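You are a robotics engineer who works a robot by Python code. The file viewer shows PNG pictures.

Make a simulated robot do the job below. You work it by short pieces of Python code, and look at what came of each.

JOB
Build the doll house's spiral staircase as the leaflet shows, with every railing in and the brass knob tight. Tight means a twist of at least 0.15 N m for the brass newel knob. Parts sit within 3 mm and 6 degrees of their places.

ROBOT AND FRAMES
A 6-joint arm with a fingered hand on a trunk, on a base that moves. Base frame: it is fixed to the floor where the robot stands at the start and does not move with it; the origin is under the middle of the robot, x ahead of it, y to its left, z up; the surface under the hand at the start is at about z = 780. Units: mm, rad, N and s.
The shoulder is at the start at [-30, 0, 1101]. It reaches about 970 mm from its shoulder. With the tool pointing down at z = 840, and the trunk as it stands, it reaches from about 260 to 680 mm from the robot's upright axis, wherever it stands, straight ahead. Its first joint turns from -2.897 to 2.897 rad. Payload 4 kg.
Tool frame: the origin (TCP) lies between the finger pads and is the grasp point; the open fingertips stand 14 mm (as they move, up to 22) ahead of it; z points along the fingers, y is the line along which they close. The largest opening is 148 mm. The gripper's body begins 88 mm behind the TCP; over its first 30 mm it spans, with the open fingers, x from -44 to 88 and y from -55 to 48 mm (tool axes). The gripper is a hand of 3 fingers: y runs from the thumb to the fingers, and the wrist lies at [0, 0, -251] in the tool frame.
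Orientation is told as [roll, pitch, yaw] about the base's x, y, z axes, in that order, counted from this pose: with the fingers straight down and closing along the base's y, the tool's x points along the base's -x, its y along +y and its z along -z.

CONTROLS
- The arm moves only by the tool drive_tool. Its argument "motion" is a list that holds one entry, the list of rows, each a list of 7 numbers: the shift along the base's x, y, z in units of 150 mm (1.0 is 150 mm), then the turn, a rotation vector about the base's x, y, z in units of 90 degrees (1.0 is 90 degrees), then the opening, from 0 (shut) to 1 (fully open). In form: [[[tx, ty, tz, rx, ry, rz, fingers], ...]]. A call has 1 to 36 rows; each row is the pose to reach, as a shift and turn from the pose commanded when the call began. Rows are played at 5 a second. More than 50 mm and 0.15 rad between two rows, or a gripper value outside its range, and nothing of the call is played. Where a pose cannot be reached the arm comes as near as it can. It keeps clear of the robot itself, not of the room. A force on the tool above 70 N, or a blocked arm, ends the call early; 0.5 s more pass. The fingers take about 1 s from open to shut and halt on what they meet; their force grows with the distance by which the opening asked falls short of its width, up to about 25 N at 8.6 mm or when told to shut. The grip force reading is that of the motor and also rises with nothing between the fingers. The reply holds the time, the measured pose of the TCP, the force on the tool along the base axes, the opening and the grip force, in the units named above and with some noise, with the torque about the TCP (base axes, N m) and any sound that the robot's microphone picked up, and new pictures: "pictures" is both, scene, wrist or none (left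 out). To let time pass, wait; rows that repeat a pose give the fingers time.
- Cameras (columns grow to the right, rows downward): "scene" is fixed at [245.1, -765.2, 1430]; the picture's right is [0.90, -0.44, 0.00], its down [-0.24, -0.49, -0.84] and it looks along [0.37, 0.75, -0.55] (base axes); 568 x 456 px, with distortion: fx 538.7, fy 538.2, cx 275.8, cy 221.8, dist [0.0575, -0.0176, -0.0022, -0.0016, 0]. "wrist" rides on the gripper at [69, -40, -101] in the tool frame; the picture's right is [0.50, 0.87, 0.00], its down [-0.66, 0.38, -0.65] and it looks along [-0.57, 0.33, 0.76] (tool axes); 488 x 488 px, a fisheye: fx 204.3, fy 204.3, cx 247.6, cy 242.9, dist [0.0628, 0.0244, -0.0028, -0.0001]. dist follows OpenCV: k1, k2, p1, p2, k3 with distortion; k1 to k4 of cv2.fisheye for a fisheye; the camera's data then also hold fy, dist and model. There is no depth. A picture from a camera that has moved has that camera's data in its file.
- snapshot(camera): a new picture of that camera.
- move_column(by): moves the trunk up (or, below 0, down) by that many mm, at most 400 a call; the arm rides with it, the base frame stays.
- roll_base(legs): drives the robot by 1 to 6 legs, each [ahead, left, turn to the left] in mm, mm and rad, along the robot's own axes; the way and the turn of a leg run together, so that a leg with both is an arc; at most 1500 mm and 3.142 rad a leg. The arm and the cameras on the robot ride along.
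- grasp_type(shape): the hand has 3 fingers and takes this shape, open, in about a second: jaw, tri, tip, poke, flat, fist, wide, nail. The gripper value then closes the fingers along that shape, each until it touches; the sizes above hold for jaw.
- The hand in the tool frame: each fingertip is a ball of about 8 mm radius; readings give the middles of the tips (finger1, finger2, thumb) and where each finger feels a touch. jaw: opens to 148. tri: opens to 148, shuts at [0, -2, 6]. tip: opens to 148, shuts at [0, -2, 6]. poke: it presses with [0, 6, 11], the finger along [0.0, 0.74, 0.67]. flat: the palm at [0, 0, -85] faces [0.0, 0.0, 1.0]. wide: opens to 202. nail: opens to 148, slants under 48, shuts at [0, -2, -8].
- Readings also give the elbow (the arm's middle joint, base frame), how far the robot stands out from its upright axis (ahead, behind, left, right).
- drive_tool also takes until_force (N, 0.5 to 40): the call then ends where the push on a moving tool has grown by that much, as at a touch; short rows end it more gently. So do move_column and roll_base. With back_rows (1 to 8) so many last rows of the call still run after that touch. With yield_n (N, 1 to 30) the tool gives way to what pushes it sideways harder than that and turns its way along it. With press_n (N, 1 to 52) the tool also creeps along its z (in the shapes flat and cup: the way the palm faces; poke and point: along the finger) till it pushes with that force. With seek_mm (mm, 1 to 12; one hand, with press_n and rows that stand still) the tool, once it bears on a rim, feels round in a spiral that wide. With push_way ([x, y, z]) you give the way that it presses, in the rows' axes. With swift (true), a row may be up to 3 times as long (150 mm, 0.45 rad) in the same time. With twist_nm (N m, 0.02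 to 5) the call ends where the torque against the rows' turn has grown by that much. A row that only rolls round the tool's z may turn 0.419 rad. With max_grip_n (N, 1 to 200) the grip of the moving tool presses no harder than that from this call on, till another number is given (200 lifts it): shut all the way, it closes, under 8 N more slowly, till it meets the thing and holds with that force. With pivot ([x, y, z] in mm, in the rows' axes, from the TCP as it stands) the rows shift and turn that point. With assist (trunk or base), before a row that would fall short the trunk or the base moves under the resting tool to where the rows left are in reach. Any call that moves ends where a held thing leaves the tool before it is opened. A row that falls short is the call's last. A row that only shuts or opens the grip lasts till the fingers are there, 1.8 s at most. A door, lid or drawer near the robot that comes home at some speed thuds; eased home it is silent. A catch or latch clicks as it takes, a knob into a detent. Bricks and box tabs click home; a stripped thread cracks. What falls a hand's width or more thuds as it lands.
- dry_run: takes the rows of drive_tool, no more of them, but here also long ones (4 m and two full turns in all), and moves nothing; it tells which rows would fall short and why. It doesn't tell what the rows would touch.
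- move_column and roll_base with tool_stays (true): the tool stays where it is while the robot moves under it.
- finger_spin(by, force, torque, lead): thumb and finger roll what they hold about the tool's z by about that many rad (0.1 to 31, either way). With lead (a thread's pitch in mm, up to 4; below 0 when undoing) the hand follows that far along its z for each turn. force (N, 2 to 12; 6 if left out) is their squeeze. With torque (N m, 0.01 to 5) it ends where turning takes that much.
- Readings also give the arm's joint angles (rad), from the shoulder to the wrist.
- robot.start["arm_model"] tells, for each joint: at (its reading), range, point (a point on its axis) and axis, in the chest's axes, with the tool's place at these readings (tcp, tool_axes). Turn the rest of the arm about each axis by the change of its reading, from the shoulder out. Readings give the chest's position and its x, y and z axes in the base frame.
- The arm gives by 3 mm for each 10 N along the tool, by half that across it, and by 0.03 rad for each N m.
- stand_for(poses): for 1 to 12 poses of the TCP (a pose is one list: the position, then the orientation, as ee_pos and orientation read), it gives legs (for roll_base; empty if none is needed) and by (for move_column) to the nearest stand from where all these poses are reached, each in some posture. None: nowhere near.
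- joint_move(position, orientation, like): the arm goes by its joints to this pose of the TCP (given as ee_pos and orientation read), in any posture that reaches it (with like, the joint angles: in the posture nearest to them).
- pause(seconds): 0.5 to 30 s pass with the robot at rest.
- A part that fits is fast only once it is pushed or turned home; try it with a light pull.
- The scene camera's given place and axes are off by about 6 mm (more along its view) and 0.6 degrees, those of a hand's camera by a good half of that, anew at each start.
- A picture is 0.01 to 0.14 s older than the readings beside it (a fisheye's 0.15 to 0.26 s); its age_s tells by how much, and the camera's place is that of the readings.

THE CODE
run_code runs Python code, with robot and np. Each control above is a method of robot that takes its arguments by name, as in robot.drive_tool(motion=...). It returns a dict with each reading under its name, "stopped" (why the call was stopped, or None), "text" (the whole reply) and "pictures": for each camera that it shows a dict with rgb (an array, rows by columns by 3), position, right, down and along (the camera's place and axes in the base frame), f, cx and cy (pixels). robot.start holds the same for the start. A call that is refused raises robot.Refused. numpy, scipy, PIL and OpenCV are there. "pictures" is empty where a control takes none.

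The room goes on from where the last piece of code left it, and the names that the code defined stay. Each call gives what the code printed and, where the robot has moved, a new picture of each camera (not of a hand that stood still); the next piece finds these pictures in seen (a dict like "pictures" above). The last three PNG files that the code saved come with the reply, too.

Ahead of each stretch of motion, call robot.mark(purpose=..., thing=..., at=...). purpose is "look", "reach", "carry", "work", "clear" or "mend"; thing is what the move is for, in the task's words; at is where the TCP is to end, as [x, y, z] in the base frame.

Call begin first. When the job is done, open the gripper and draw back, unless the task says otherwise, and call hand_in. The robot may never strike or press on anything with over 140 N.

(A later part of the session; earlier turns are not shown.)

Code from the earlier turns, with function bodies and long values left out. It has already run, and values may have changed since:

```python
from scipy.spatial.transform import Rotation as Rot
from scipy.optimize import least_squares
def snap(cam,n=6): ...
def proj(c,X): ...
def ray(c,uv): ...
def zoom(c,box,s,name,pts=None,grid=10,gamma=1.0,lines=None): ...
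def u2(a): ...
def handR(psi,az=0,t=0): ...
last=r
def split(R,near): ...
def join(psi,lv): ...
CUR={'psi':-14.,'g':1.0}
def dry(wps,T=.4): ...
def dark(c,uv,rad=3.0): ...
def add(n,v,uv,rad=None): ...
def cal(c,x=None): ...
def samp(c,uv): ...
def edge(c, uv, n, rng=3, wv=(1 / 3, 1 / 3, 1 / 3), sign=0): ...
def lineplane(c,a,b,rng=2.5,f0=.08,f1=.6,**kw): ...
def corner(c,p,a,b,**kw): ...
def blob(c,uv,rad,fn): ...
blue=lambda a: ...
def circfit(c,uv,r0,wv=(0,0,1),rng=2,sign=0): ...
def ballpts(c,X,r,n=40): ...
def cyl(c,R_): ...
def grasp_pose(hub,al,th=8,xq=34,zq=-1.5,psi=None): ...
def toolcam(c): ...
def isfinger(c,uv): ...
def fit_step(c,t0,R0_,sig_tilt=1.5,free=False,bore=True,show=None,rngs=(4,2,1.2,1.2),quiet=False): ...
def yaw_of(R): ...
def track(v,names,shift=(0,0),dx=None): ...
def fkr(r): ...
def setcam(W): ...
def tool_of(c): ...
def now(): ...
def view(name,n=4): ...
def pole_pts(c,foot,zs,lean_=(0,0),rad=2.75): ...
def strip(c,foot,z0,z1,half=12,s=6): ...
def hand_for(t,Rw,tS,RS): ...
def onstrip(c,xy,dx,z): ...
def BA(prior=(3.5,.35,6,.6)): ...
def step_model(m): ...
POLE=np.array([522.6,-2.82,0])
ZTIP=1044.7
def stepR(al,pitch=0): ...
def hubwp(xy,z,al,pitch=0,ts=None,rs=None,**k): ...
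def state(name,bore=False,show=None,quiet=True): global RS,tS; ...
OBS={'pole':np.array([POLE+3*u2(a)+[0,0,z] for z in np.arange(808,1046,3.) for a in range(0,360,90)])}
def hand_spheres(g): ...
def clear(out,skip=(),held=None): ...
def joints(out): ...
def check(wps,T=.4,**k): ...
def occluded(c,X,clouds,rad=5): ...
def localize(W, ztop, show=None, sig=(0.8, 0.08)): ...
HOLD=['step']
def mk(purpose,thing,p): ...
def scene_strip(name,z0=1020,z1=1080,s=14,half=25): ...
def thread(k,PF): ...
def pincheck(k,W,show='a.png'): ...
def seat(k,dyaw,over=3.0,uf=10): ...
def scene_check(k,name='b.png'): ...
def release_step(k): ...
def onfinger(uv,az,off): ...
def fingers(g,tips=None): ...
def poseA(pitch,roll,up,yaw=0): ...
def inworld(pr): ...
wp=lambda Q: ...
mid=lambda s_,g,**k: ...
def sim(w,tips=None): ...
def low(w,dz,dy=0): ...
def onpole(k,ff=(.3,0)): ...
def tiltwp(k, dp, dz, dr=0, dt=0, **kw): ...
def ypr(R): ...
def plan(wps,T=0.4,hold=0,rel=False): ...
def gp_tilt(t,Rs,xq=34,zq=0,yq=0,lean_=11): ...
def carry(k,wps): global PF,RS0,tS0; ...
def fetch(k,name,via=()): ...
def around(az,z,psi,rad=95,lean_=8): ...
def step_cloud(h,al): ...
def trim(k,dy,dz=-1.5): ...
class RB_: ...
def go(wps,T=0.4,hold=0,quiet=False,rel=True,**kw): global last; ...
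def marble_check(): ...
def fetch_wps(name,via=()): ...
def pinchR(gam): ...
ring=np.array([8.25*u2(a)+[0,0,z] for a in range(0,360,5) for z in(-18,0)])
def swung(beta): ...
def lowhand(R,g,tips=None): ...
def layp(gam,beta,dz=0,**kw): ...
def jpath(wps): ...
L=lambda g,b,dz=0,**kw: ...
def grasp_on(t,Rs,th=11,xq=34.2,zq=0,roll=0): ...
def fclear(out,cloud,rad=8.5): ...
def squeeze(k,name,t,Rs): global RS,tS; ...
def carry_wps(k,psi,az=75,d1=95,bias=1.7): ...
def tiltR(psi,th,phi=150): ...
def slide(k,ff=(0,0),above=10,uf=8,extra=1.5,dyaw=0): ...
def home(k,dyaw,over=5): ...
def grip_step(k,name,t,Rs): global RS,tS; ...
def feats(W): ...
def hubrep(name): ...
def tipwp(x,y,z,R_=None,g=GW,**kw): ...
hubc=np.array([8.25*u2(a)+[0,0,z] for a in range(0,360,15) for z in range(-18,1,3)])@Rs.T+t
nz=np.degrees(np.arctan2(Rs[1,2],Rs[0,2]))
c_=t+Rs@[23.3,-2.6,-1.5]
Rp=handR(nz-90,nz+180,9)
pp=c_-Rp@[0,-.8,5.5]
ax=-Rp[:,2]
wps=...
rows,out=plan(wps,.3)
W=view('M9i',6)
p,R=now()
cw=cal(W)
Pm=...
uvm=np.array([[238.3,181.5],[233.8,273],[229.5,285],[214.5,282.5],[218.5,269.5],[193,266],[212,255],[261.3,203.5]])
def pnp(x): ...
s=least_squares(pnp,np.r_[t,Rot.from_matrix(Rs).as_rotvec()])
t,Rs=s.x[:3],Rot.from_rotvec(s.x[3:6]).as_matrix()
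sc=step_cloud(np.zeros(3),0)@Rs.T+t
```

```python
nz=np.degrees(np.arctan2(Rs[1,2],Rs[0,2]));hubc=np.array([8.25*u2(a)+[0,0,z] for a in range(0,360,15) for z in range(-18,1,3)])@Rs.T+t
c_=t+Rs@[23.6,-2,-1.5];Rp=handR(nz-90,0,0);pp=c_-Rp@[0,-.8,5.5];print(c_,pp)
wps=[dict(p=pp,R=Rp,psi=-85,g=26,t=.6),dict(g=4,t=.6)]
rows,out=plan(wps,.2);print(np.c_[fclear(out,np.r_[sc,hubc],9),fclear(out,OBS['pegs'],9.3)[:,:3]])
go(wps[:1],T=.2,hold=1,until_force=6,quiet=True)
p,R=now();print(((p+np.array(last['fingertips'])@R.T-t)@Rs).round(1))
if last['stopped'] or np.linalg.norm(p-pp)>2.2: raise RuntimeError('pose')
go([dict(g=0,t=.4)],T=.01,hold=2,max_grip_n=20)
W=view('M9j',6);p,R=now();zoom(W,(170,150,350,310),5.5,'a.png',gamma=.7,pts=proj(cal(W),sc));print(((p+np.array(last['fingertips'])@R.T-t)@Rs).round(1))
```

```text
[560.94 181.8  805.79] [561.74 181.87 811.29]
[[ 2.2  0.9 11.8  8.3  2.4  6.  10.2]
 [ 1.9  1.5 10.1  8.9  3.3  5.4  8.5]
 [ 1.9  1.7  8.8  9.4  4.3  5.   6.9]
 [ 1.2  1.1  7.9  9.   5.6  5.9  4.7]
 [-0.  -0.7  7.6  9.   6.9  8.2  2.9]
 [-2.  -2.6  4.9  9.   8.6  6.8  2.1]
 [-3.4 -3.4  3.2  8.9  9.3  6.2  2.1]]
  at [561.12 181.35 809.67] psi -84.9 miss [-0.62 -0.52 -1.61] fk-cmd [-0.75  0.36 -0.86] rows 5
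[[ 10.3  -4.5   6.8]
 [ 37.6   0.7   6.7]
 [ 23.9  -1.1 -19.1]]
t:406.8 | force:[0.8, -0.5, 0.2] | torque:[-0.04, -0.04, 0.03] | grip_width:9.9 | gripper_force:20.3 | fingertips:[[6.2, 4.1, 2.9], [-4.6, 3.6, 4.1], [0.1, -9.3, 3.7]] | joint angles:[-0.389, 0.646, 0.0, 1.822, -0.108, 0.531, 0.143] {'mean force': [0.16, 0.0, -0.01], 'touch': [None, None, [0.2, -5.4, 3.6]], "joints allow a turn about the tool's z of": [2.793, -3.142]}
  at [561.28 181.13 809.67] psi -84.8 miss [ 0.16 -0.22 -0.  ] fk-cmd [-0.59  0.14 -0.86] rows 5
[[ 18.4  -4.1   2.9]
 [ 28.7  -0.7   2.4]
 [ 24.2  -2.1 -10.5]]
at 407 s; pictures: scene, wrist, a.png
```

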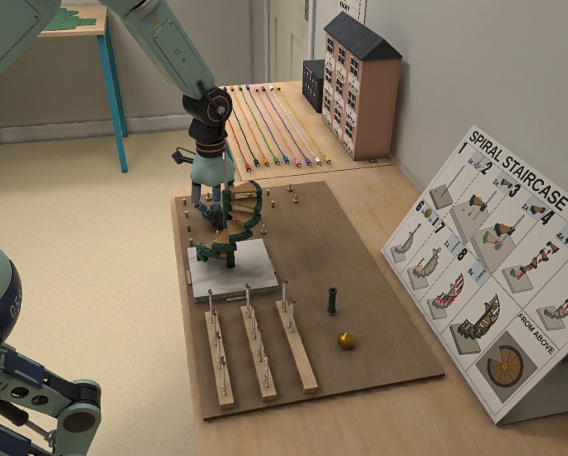

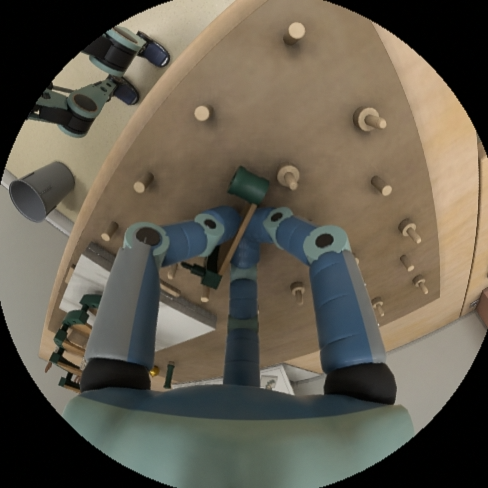

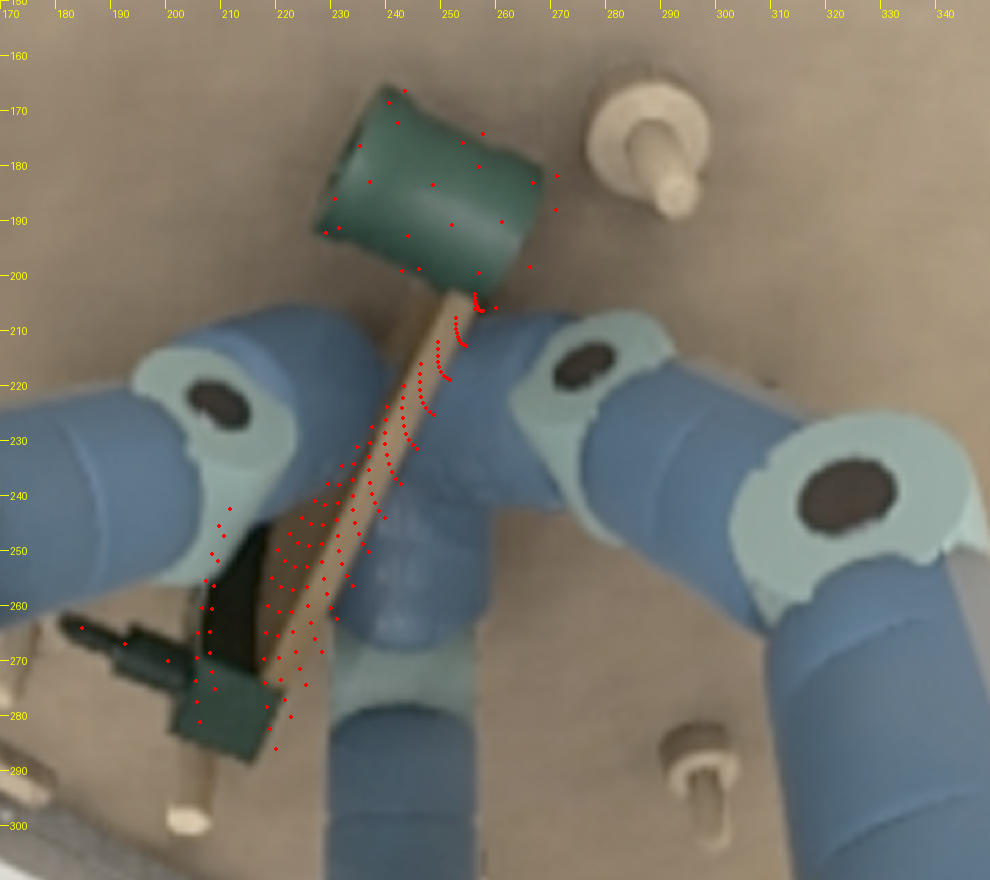

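```python
def fit_pinch(W,uvm,sil,t0,R0_,extra=None,wts=None):
    ct=toolcam(W);Pm=np.array([52*u2(-20),61.5*u2(-20),61.5*u2(-20)+[0,0,-9],52*u2(-20)+[0,0,-9],56.6*u2(-15)+[0,0,-24.5]])
    circ=np.array([8.25*u2(a) for a in range(0,360,3)])
    def f(x):
        Rr=Rot.from_rotvec(x[3:6]).as_matrix();t=x[:3];r=[((proj(ct,t+Pm@Rr.T)-uvm)*np.array([1,1,1,1,.5])[:,None]).ravel()]
        for z,sg,q in sil:
            uv=proj(ct,t+(circ+[0,0,z])@Rr.T);d=proj(ct,t+Rr@[-5,0,z])-proj(ct,t+Rr@[5,0,z]);d/=np.linalg.norm(d);r.append(uv[(sg*uv@d).argmax()]-q)
        r.append([(t+Rr@[24,-2,-1.5])[1]+3.7])
        if extra: r.append(extra(t,Rr))
        return np.concatenate(r)
    s=least_squares(f,np.r_[t0,Rot.from_matrix(R0_).as_rotvec()],diff_step=1e-3);print(s.fun.round(1));return s.x[:3],Rot.from_rotvec(s.x[3:6]).as_matrix()
uvm=np.array([[222,275.3],[215.5,289],[200.3,283],[206,269.5],[180.5,262.3]]);sil=[(-18,1,(240.3,165.3)),(-18,-1,(226.8,191.8)),(0,1,(269,181))]
tS,RS=fit_pinch(W,uvm,sil,R.T@(t-p),R.T@Rs);print(tS,RS,p+R@tS)
cl=step_cloud(np.zeros(3),0)@RS.T+tS;zoom(W,(170,150,350,310),5.5,'a.png',gamma=.7,pts=proj(toolcam(W),cl))
HOLD[0]='step'
for al_ in(150,160,170):
    w=hubwp(np.array([521.5,-1.5]),ZTIP+30,al_,0);ps,lv=split(w['R'],-180);print(al_,w['p'],ps,np.degrees(lv))
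    ww=[dict(p=p+[0,0,30],v=40),dict(p=np.array([562,172,920.]),R=join(-100,lv*.2),psi=-100),dict(p=np.array([545,95,1040.]),R=join(.25*-85+.75*ps,lv*.75),psi=.25*-85+.75*ps),dict(w,p=w['p']+[0,18,12],psi=ps),dict(w,psi=ps,v=50)]
    Q,o=jpath(ww);Q2,o2=jpath(ww+[dict(p=w['p']-[0,0,86])]);print(len(o),Q[-1].round(2),Q2[-1].round(2),'J6min %.2f dq %.2f'%(np.abs(Q[:,5]).min(),np.abs(np.diff(Q[:,:7],axis=0)).max()),clear(o,held=cl,skip=('pegs',)),clear(o2,skip=('pegs',)))
```

```text
[-0.7 -0.2 -0.9 -0.1  0.3  0.5  1.1 -0.1 -0.4  0.3  0.2 -0.4 -0.6  0.1  0.  -0.2  1.2]
[24.21 -0.91  7.92] [[-0.98 -0.19  0.01]
 [ 0.    0.04  1.  ]
 [-0.19  0.98 -0.04]] [558.21 205.19 801.83]
150 [ 501.23   13.93 1075.73] -199.77338000775504 [-82.63  28.86   0.  ]
27 [-0.52  0.67  0.    1.68 -1.09  1.94  2.62  0.  ] [-0.5   0.84  0.    1.64 -1.05  1.87  2.74  0.  ] J6min 0.53 dq 0.17 {'pole': (12.3, 26.0)} {'pole': (5.0, 26.1), 's7': (19.8, 28.0), 's8': (11.6, 28.0)}
160 [ 498.86   10.17 1075.73] -189.77338000775504 [-86.39  14.07   0.  ]
26 [-0.55  0.6   0.    1.84 -1.19  1.84  2.66  0.  ] [-0.54  0.78  0.    1.8  -1.17  1.78  2.8   0.  ] J6min 0.53 dq 0.18 {'pole': (12.4, 25.0)} {'pole': (5.3, 25.8), 's7': (19.7, 27.0), 's8': (11.6, 27.0)}
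170 [ 497.18    6.06 1075.73] -179.77338000775504 [-87.52  -1.14   0.  ]
25 [-0.58  0.53  0.    2.   -1.3   1.75  2.71  0.  ] [-0.57  0.73  0.    1.96 -1.29  1.7   2.87  0.  ] J6min 0.53 dq 0.20 {'pole': (12.4, 24.0)} {'pole': (5.6, 24.8), 's7': (19.9, 26.0), 's8': (11.4, 26.0)}
at 407 s; pictures: a.png
```

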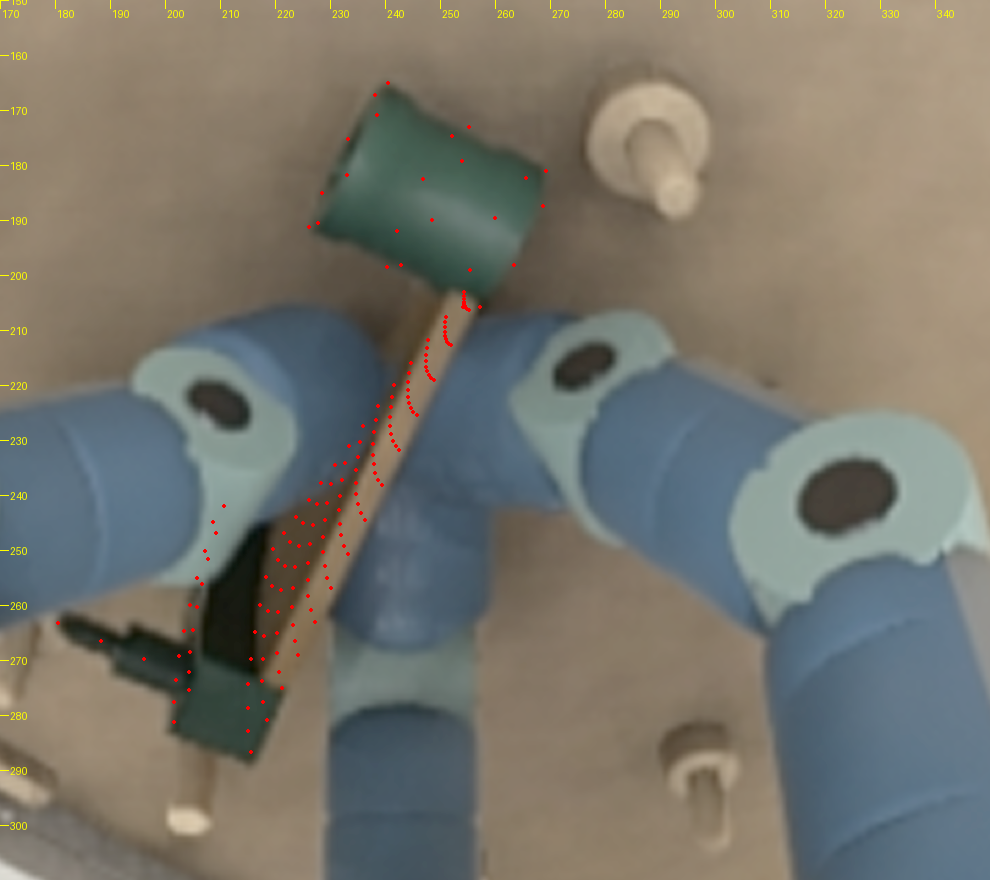

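```python
al_=165;w=hubwp(np.array([521.5,-1.5]),ZTIP+28,al_,0);ps,lv=split(w['R'],-180);CUR['g']=0
ww=[dict(p=p+[0,0,30],v=40),dict(p=np.array([562,172,920.]),R=join(-100,lv*.2),psi=-100,w=.55),dict(p=np.array([545,95,1040.]),R=join(.25*-85+.75*ps,lv*.75),psi=.25*-85+.75*ps,w=.55),dict(w,p=w['p']+[0,18,12],psi=ps,w=.55),dict(w,psi=ps,v=40)]
dry(ww);mk('carry','tenth step of the staircase',w['p'])
go(ww,hold=2,rel=False)
W=view('M9k',6);p,R=now();zoom(W,(170,110,350,310),5,'a.png',gamma=.7,pts=np.r_[proj(toolcam(W),cl),proj(cal(W),[POLE+[0,0,z] for z in np.arange(ZTIP,980,-5)])])
scene_strip('b.png');S=snap('scene',8);zoom(S,(170,110,260,175),11,'c.png',gamma=.7,pts=proj(cal(S),p+cl@R.T))
```

```text
30 every row is in reach
fingertips at the last pose, as now bent (base frame): [[504.0, 5.0, 1077.0], [493.0, 4.0, 1077.0], [498.0, 5.0, 1063.0]]
t:413.3 | force:[0.0, -0.2, 0.0] | torque:[0.01, 0.01, -0.01] | grip_width:9.8 | gripper_force:20.4 | fingertips:[[4.6, 4.5, 2.6], [-5.2, 3.9, 2.3], [0.1, -9.3, 3.7]] | joint angles:[-0.569, 0.571, 0.0, 1.918, -1.241, 1.792, 2.686] {'mean force': [0.11, -0.28, -0.3], 'touch': [None, None, [-0.1, -4.3, 4.2]], "joints allow a turn about the tool's z of": [0.175, -5.585]}
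  at [ 498.22    8.9  1072.26] psi -184.6 miss [ 0.28  0.74 -1.48] fk-cmd [ 0.28  0.74 -1.48] rows 32
at 413 s; pictures: scene, wrist, a.png, b.png, c.png
```

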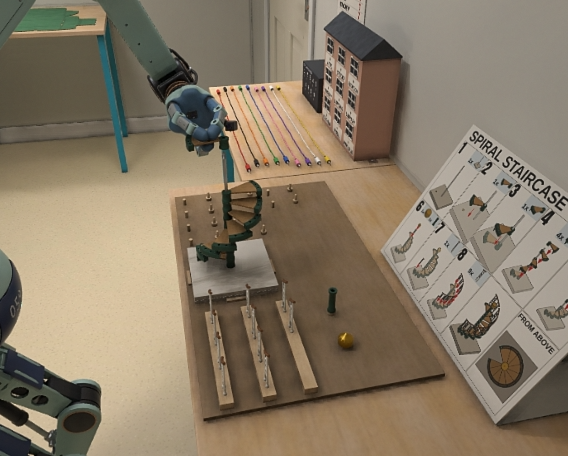

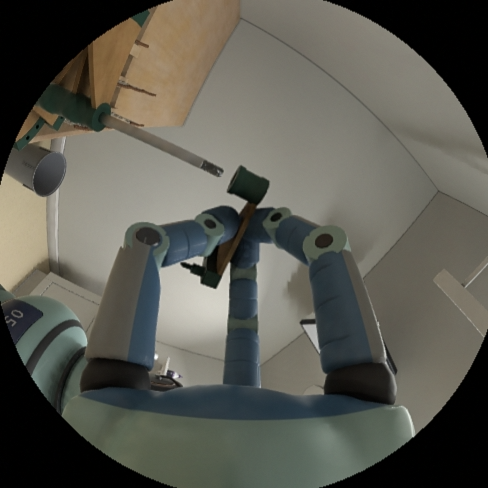

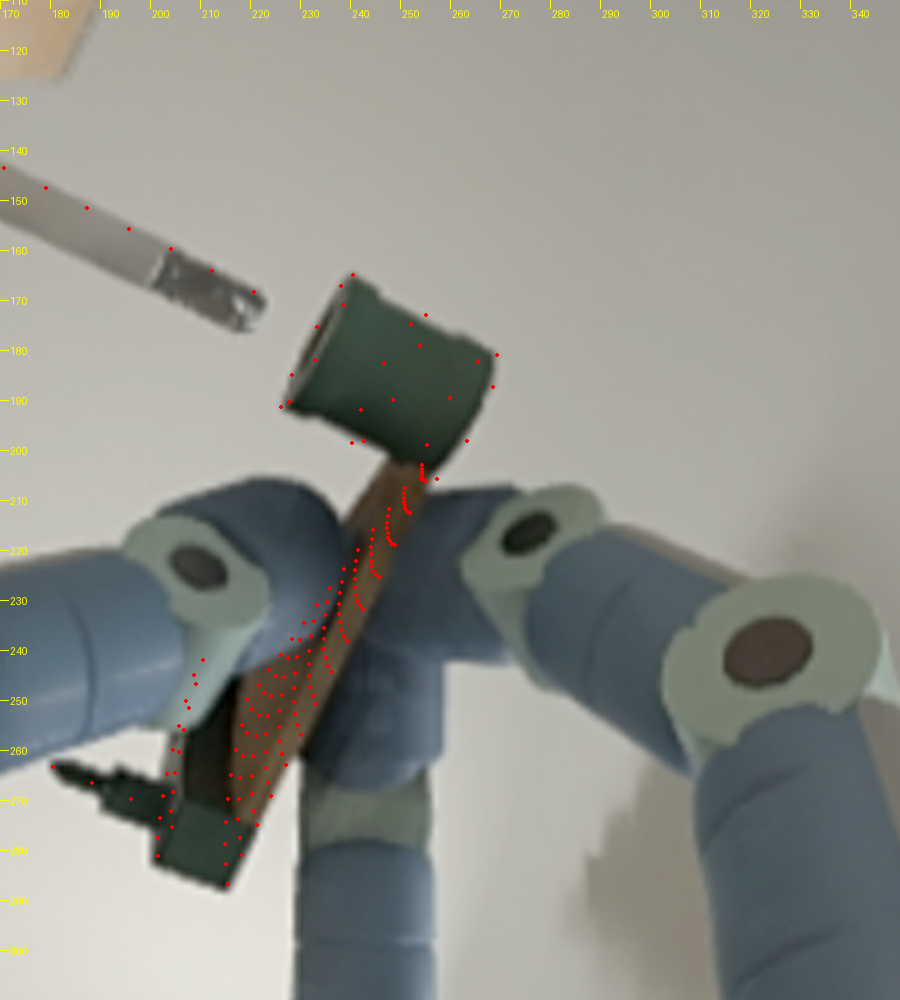

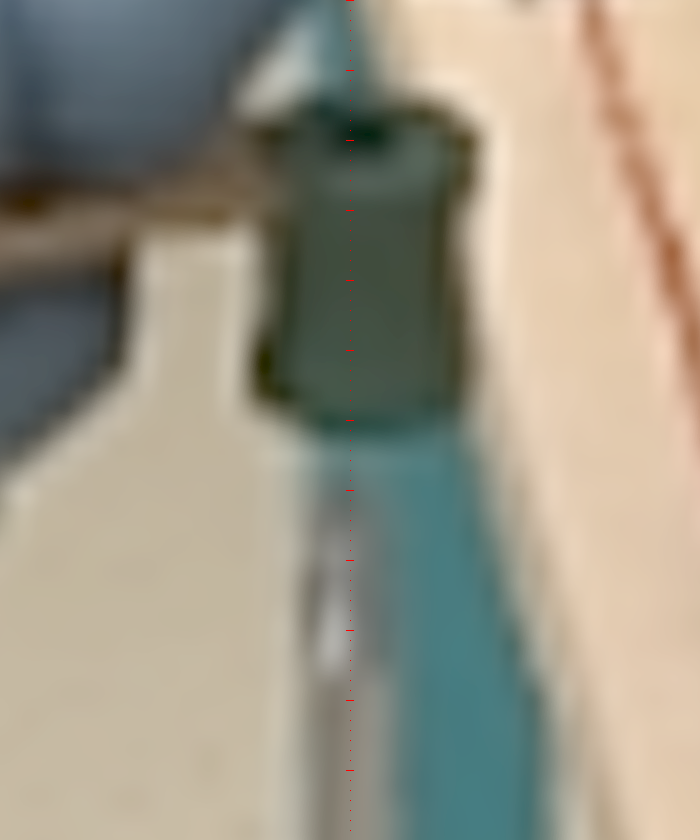

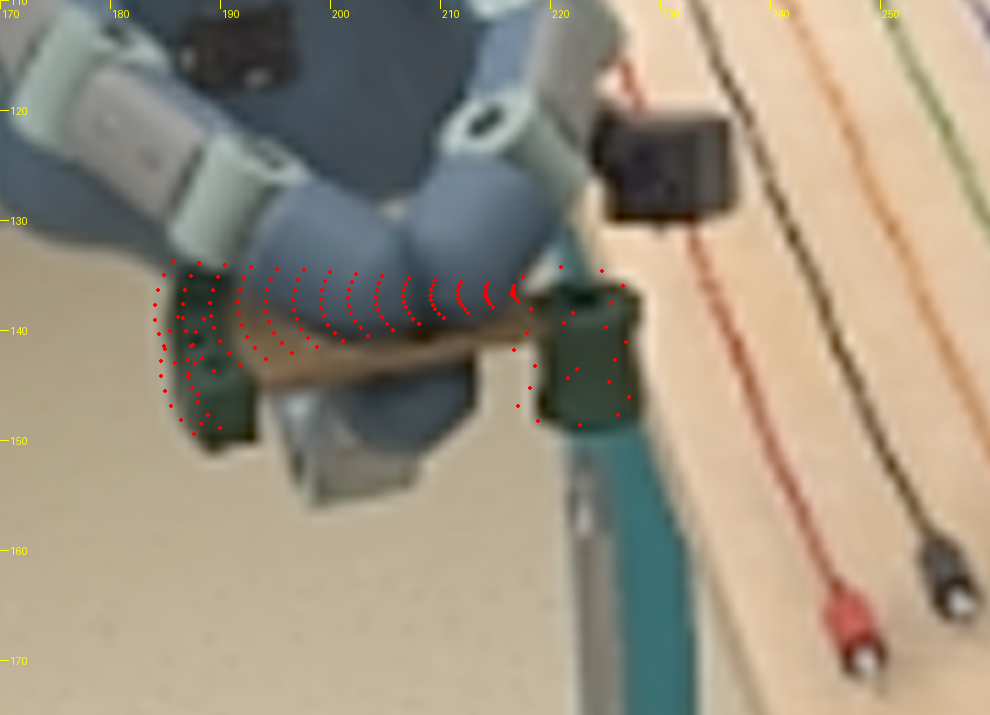

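```python
W=view('M9k',12);ct=toolcam(W)
zoom(W,(70,90,130,145),16,'a.png',gamma=.6);zoom(W,(190,145,280,215),12,'b.png',gamma=.7);zoom(W,(170,240,240,300),14,'c.png',gamma=.6)
```

```text
at 413 s; pictures: a.png, b.png, c.png
```

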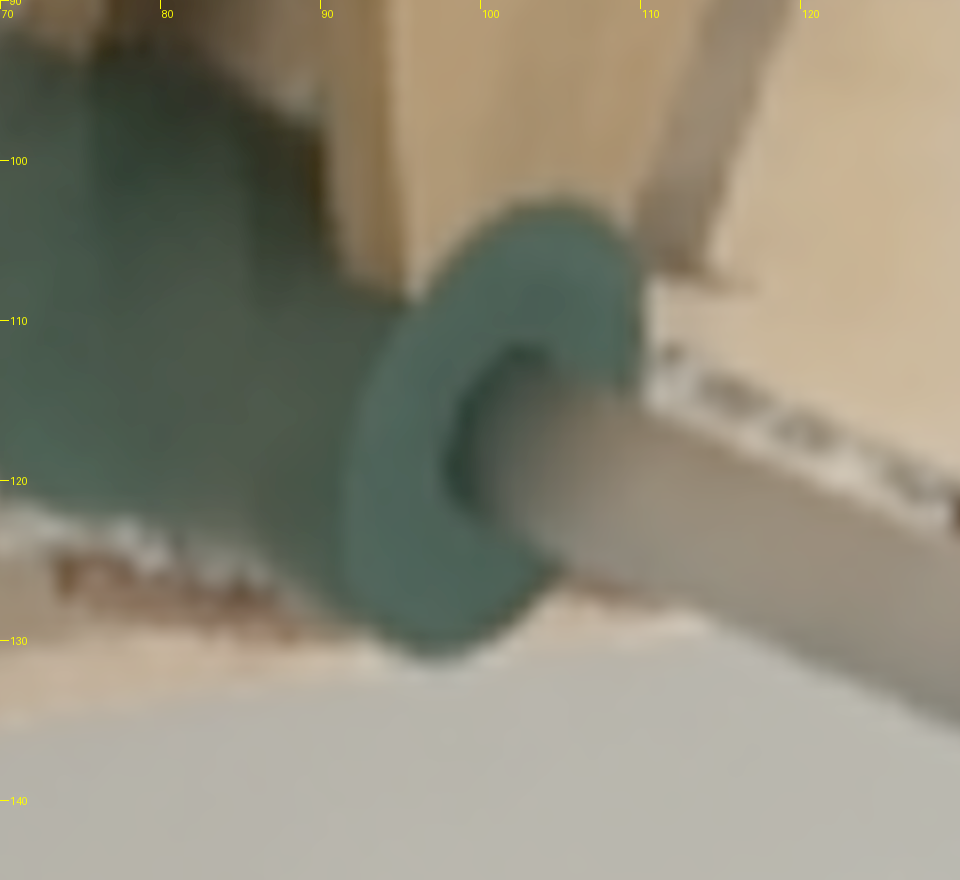

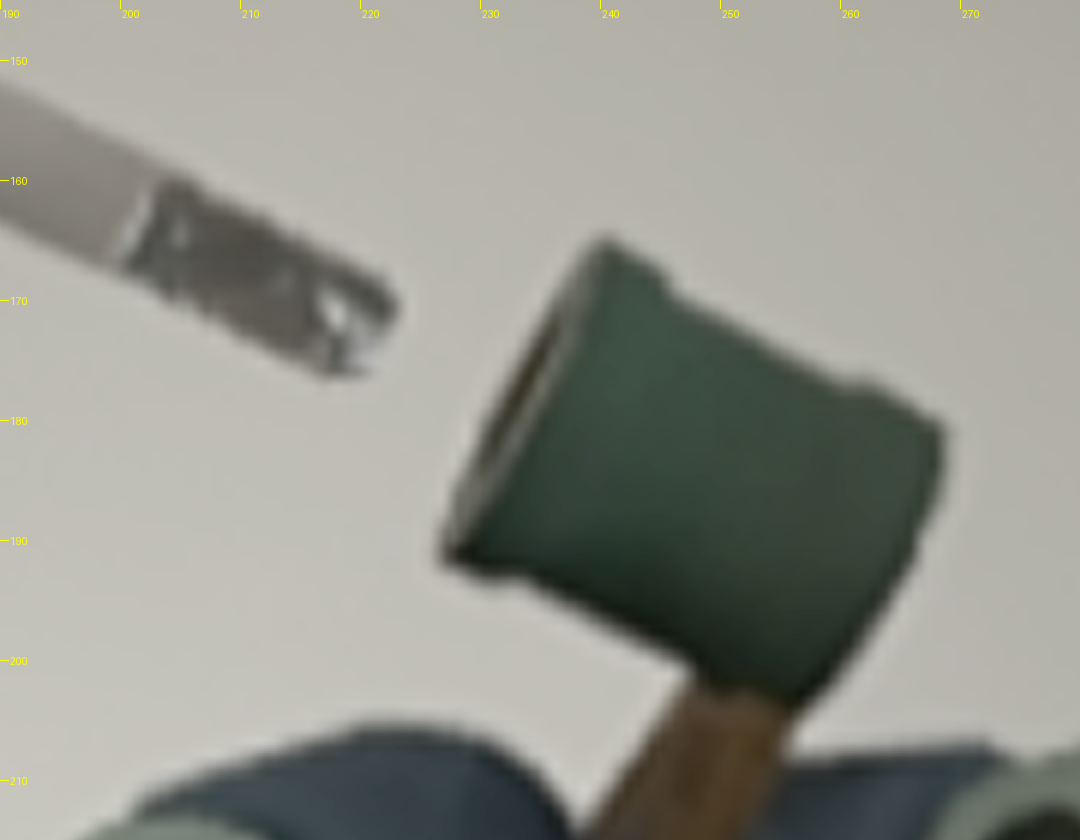

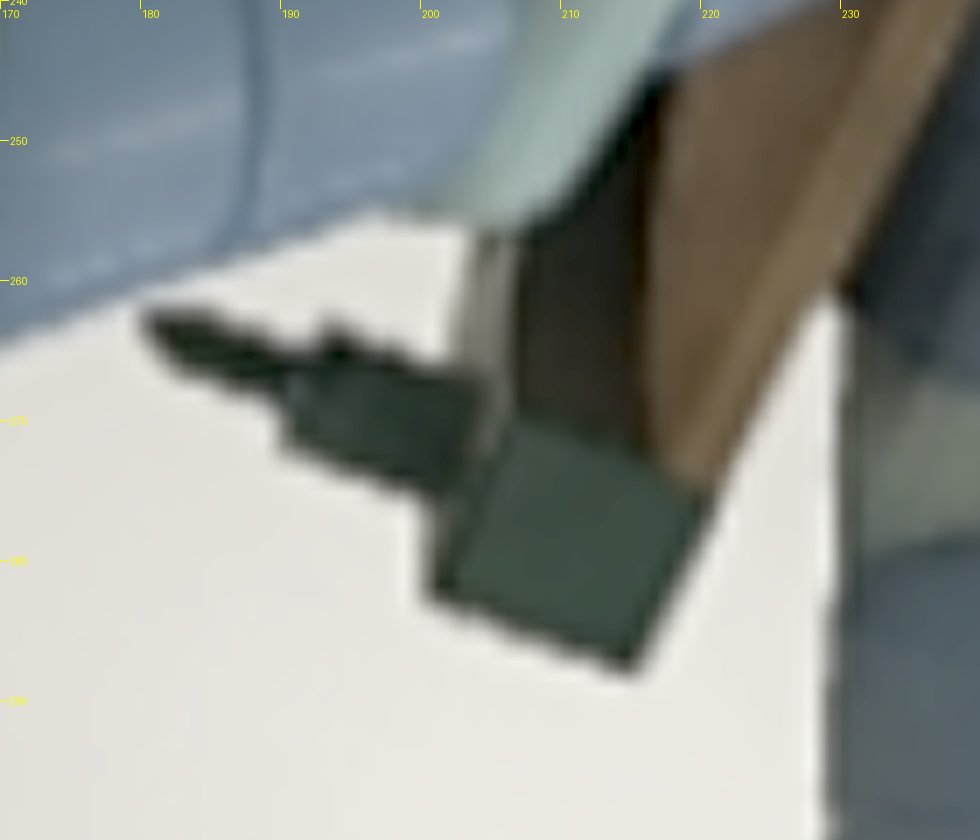

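```python
def side_fit(W,tip_uv,show=None):
    c=cal(W);p,R=tool_of(W)
    # ninth hub's top circle, position free
    h=None
    r_=ray(c,HUV);h=c['position']+r_*np.linalg.norm(POLE+[0,0,970]-c['position'])
    A=np.arange(0,360,6)
    for rng in(2.5,1.2):
        P_=np.array([h+8.25*u2(a) for a in A]);uv=proj(c,P_);tv=proj(c,P_+np.array([.1*u2(a+90) for a in A]))-uv;n=np.stack([-tv[:,1],tv[:,0]],1);n/=np.linalg.norm(n,axis=1)[:,None];n*=np.sign(((uv-proj(c,h))*n).sum(1))[:,None]
        o,s_=edge(c,uv,n,rng,(1,0,0),1);q=uv+o[:,None]*n;ok=s_>35
        s=least_squares(lambda x:((proj(c,x+np.array([8.25*u2(a) for a in A]))-q)*n).sum(1)*ok,h,loss='soft_l1',f_scale=.2);h=s.x
    print('ninth hub top',h,ok.sum(),np.abs(s.fun[ok]).mean().round(2),'range',np.linalg.norm(h-c['position']))
    rt=ray(c,tip_uv);d=np.linalg.norm((h-c['position'])[:2]);tp=c['position']+rt*d/np.linalg.norm(rt[:2]);print('tip at that range',tp,'length',tp[2]-h[2])
    return h,tp
HUV=np.array([100.8,116.9]);h9,tp=side_fit(W,(221.8,173.8))
c=cal(W);p,R=now()
def hub_sil(c,t,Rr,rng=1.5):
    # silhouette of the held hub and of the rim's end, against the wall
    Pp,Nn=[],[];v=(c['position']-t)@Rr;a0=np.degrees(np.arctan2(v[1],v[0]));d=np.hypot(v[0],v[1])
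    for z,rr,sides in[(-17.2,8.25,(1,-1)),(-16.4,8.25,(1,-1)),(-.8,8.25,(-1,)),(-1.6,8.25,(-1,))]+[(z,7.5,(1,-1)) for z in(-13,-11,-9,-7,-5)]:
        for sg in sides: a=a0+sg*np.degrees(np.arccos(rr/d));Pp.append(rr*u2(a)+[0,0,z]);Nn.append(u2(a))
    for a in np.arange(-60,61,15): Pp.append(8.25*u2(a0+a));Nn.append([0,0,1.])
    for a in np.arange(-60,61,15): Pp.append(8.25*u2(a0+180+a)+[0,0,-18]);Nn.append([0,0,-1.])
    for z in(-1.5,-3,-4.5,-6,-7.5): Pp.append(61.5*u2(-20)+[0,0,z]);Nn.append(u2(0))
    for r_ in(54,56,58,60): Pp.append(r_*u2(-20));Nn.append([0,0,1.])
    for x in(42,45,48): Pp.append([x,-3.92-.304*x,0]);Nn.append([0,0,1.])
    return np.array(Pp,float),np.array(Nn,float)
def fit_side(W,t,Rr,show=None):
    c=toolcam(W);x=np.zeros(7)
    for rng in(2,1.2,1.2):
        pose=lambda x:(t+x[:3],Rr@Rot.from_rotvec(np.radians(x[3:6])).as_matrix())
        t1,R1=pose(x);P_,N_=hub_sil(c,t1,R1);w_=np.isclose(np.hypot(P_[:,0],P_[:,1]),7.5)[:,None]*N_
        uv=proj(c,t1+P_@R1.T);n=proj(c,t1+(P_+.1*N_)@R1.T)-uv;n/=np.linalg.norm(n,axis=1)[:,None]
        o,s_=edge(c,uv,n,rng,(1,0,0),1);q=uv+o[:,None]*n;ok=s_>25
        def f(x): t1,R1=pose(x);return np.r_[((proj(c,t1+(P_+x[6]*w_)@R1.T)-q)*n).sum(1)*ok/.15,x[:3]/3,x[3:6]/3]
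        s=least_squares(f,x,loss='soft_l1');x=s.x
    sd=np.sqrt(np.diag(np.linalg.inv(s.jac.T@s.jac)));print('side fit',x,'sd',sd,ok.sum(),(np.abs(s.fun[:len(ok)][ok]).mean()*.15).round(2))
    t1,R1=pose(x)
    if show: zoom(W,(170,150,290,300),7,show,gamma=.7,pts=proj(c,t1+P_@R1.T))
    return t1,R1
tS,RS=fit_side(W,tS,RS,'a.png');Rw=R@RS;hb=p+R@(tS+RS@[0,0,-18])
print('hub bottom',hb,'normal',Rw[:,2],'yaw',yaw_of(Rw));v=u2(np.degrees(np.arctan2(*(c['position']-tp)[1::-1])));print('to camera',v,'offset depth %.2f lateral %.2f up %.2f'%((hb-tp)@v,(hb-tp)@np.cross([0,0,1],v),(hb-tp)[2]))
```

```text
ninth hub top [521.12  -0.78 972.04] 35 0.14 range 133.05888643342936
tip at that range [ 521.01   -0.73 1046.55] length 74.50924575348688
side fit [-0.07 -0.11  0.86  0.58 -0.64 -1.16  0.08] sd [0.17 0.09 0.36 0.35 0.2  0.5  0.04] 46 0.11
hub bottom [ 521.34   -1.72 1053.  ] normal [0.02 0.01 1.  ] yaw 163.8123634835566
to camera [0.45 0.9  0.  ] offset depth -0.74 lateral -0.74 up 6.45
at 413 s; pictures: a.png
```

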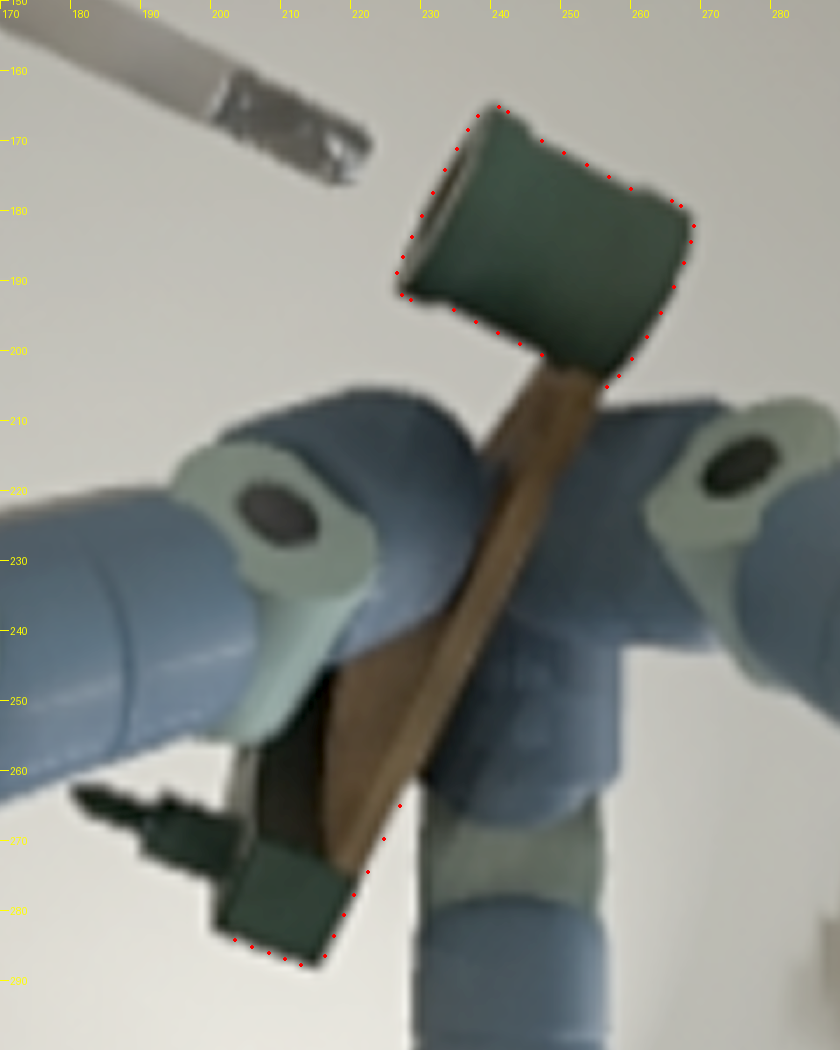

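```python
p,R=now();mk('carry','tenth step of the staircase',p+[0,0,-80])
go([dict(p=p+[-.55,0,-4],v=12),dict(p=p+[-.55,0,-14],v=8)],T=.2,hold=2,until_force=5)
W=view('M9l',6);zoom(W,(170,130,300,300),6,'a.png',gamma=.7,pts=proj(toolcam(W),tS+hub_sil(toolcam(W),tS,RS)[0]@RS.T));scene_strip('b.png')
```

```text
t:415.7 | force:[0.7, -0.8, -1.3] | torque:[-0.01, 0.0, 0.01] | grip_width:8.3 | gripper_force:19.9 | fingertips:[[1.4, 3.4, 1.1], [-5.5, 1.8, 4.1], [0.0, -5.6, 0.9]] | joint angles:[-0.565, 0.597, 0.0, 1.92, -1.237, 1.782, 2.712] {'mean force': [0.5, -0.06, 0.15], 'touch': [None, None, [-2.6, -4.8, 6.8]], "joints allow a turn about the tool's z of": [0.175, -5.585]}
  at [ 496.83    7.72 1059.53] psi -184.7 miss [-0.84 -1.18  1.27] fk-cmd [-0.61 -0.58  0.09] rows 11
at 416 s; pictures: scene, wrist, a.png, b.png
```

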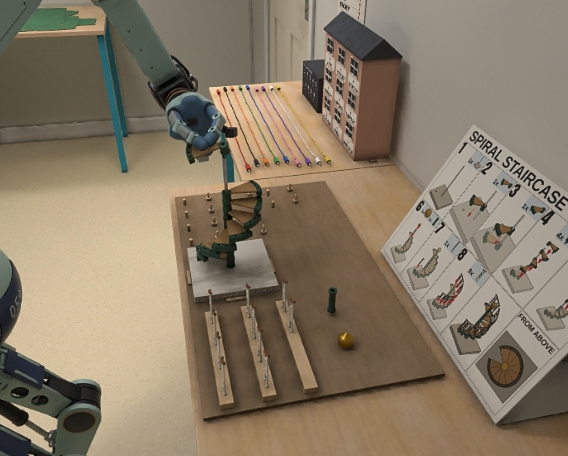

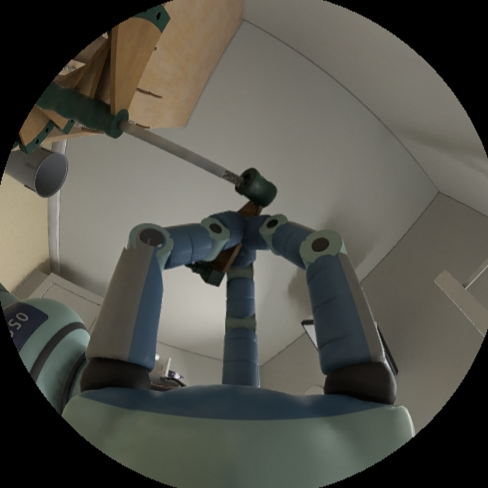

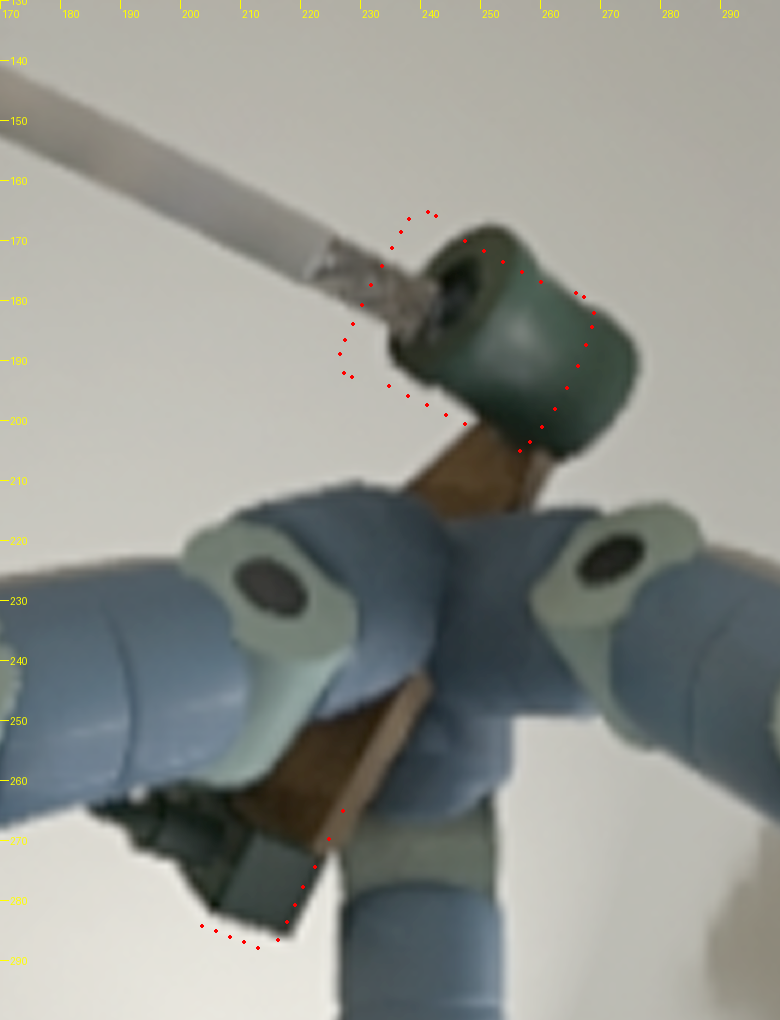

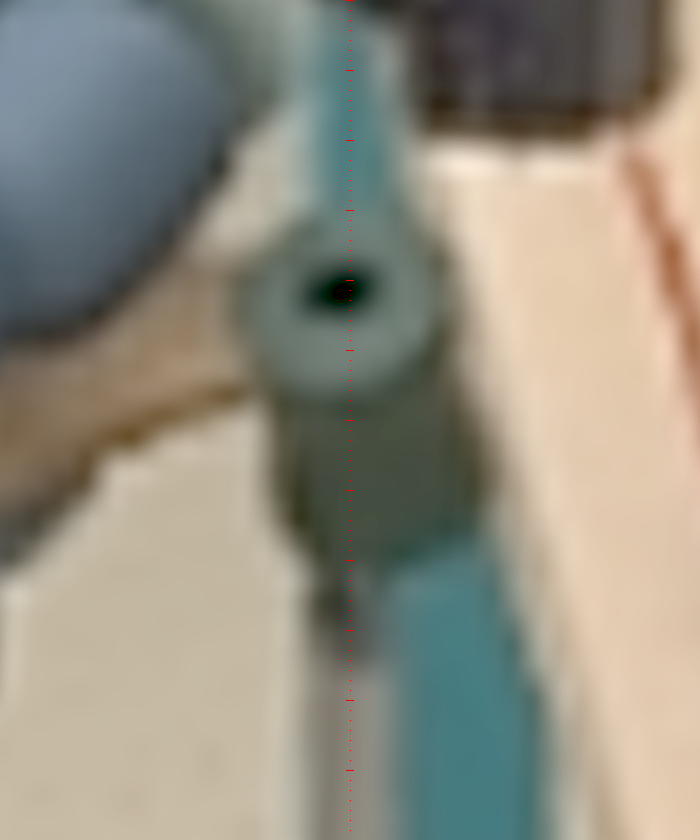

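```python
W=view('M9l',12);S=snap('scene',10);zoom(W,(215,155,285,215),15,'a.png',gamma=.55);zoom(W,(175,235,245,295),15,'b.png',gamma=.5);zoom(S,(175,120,240,170),15,'c.png',gamma=.6)
```

```text
at 416 s; pictures: a.png, b.png, c.png
```

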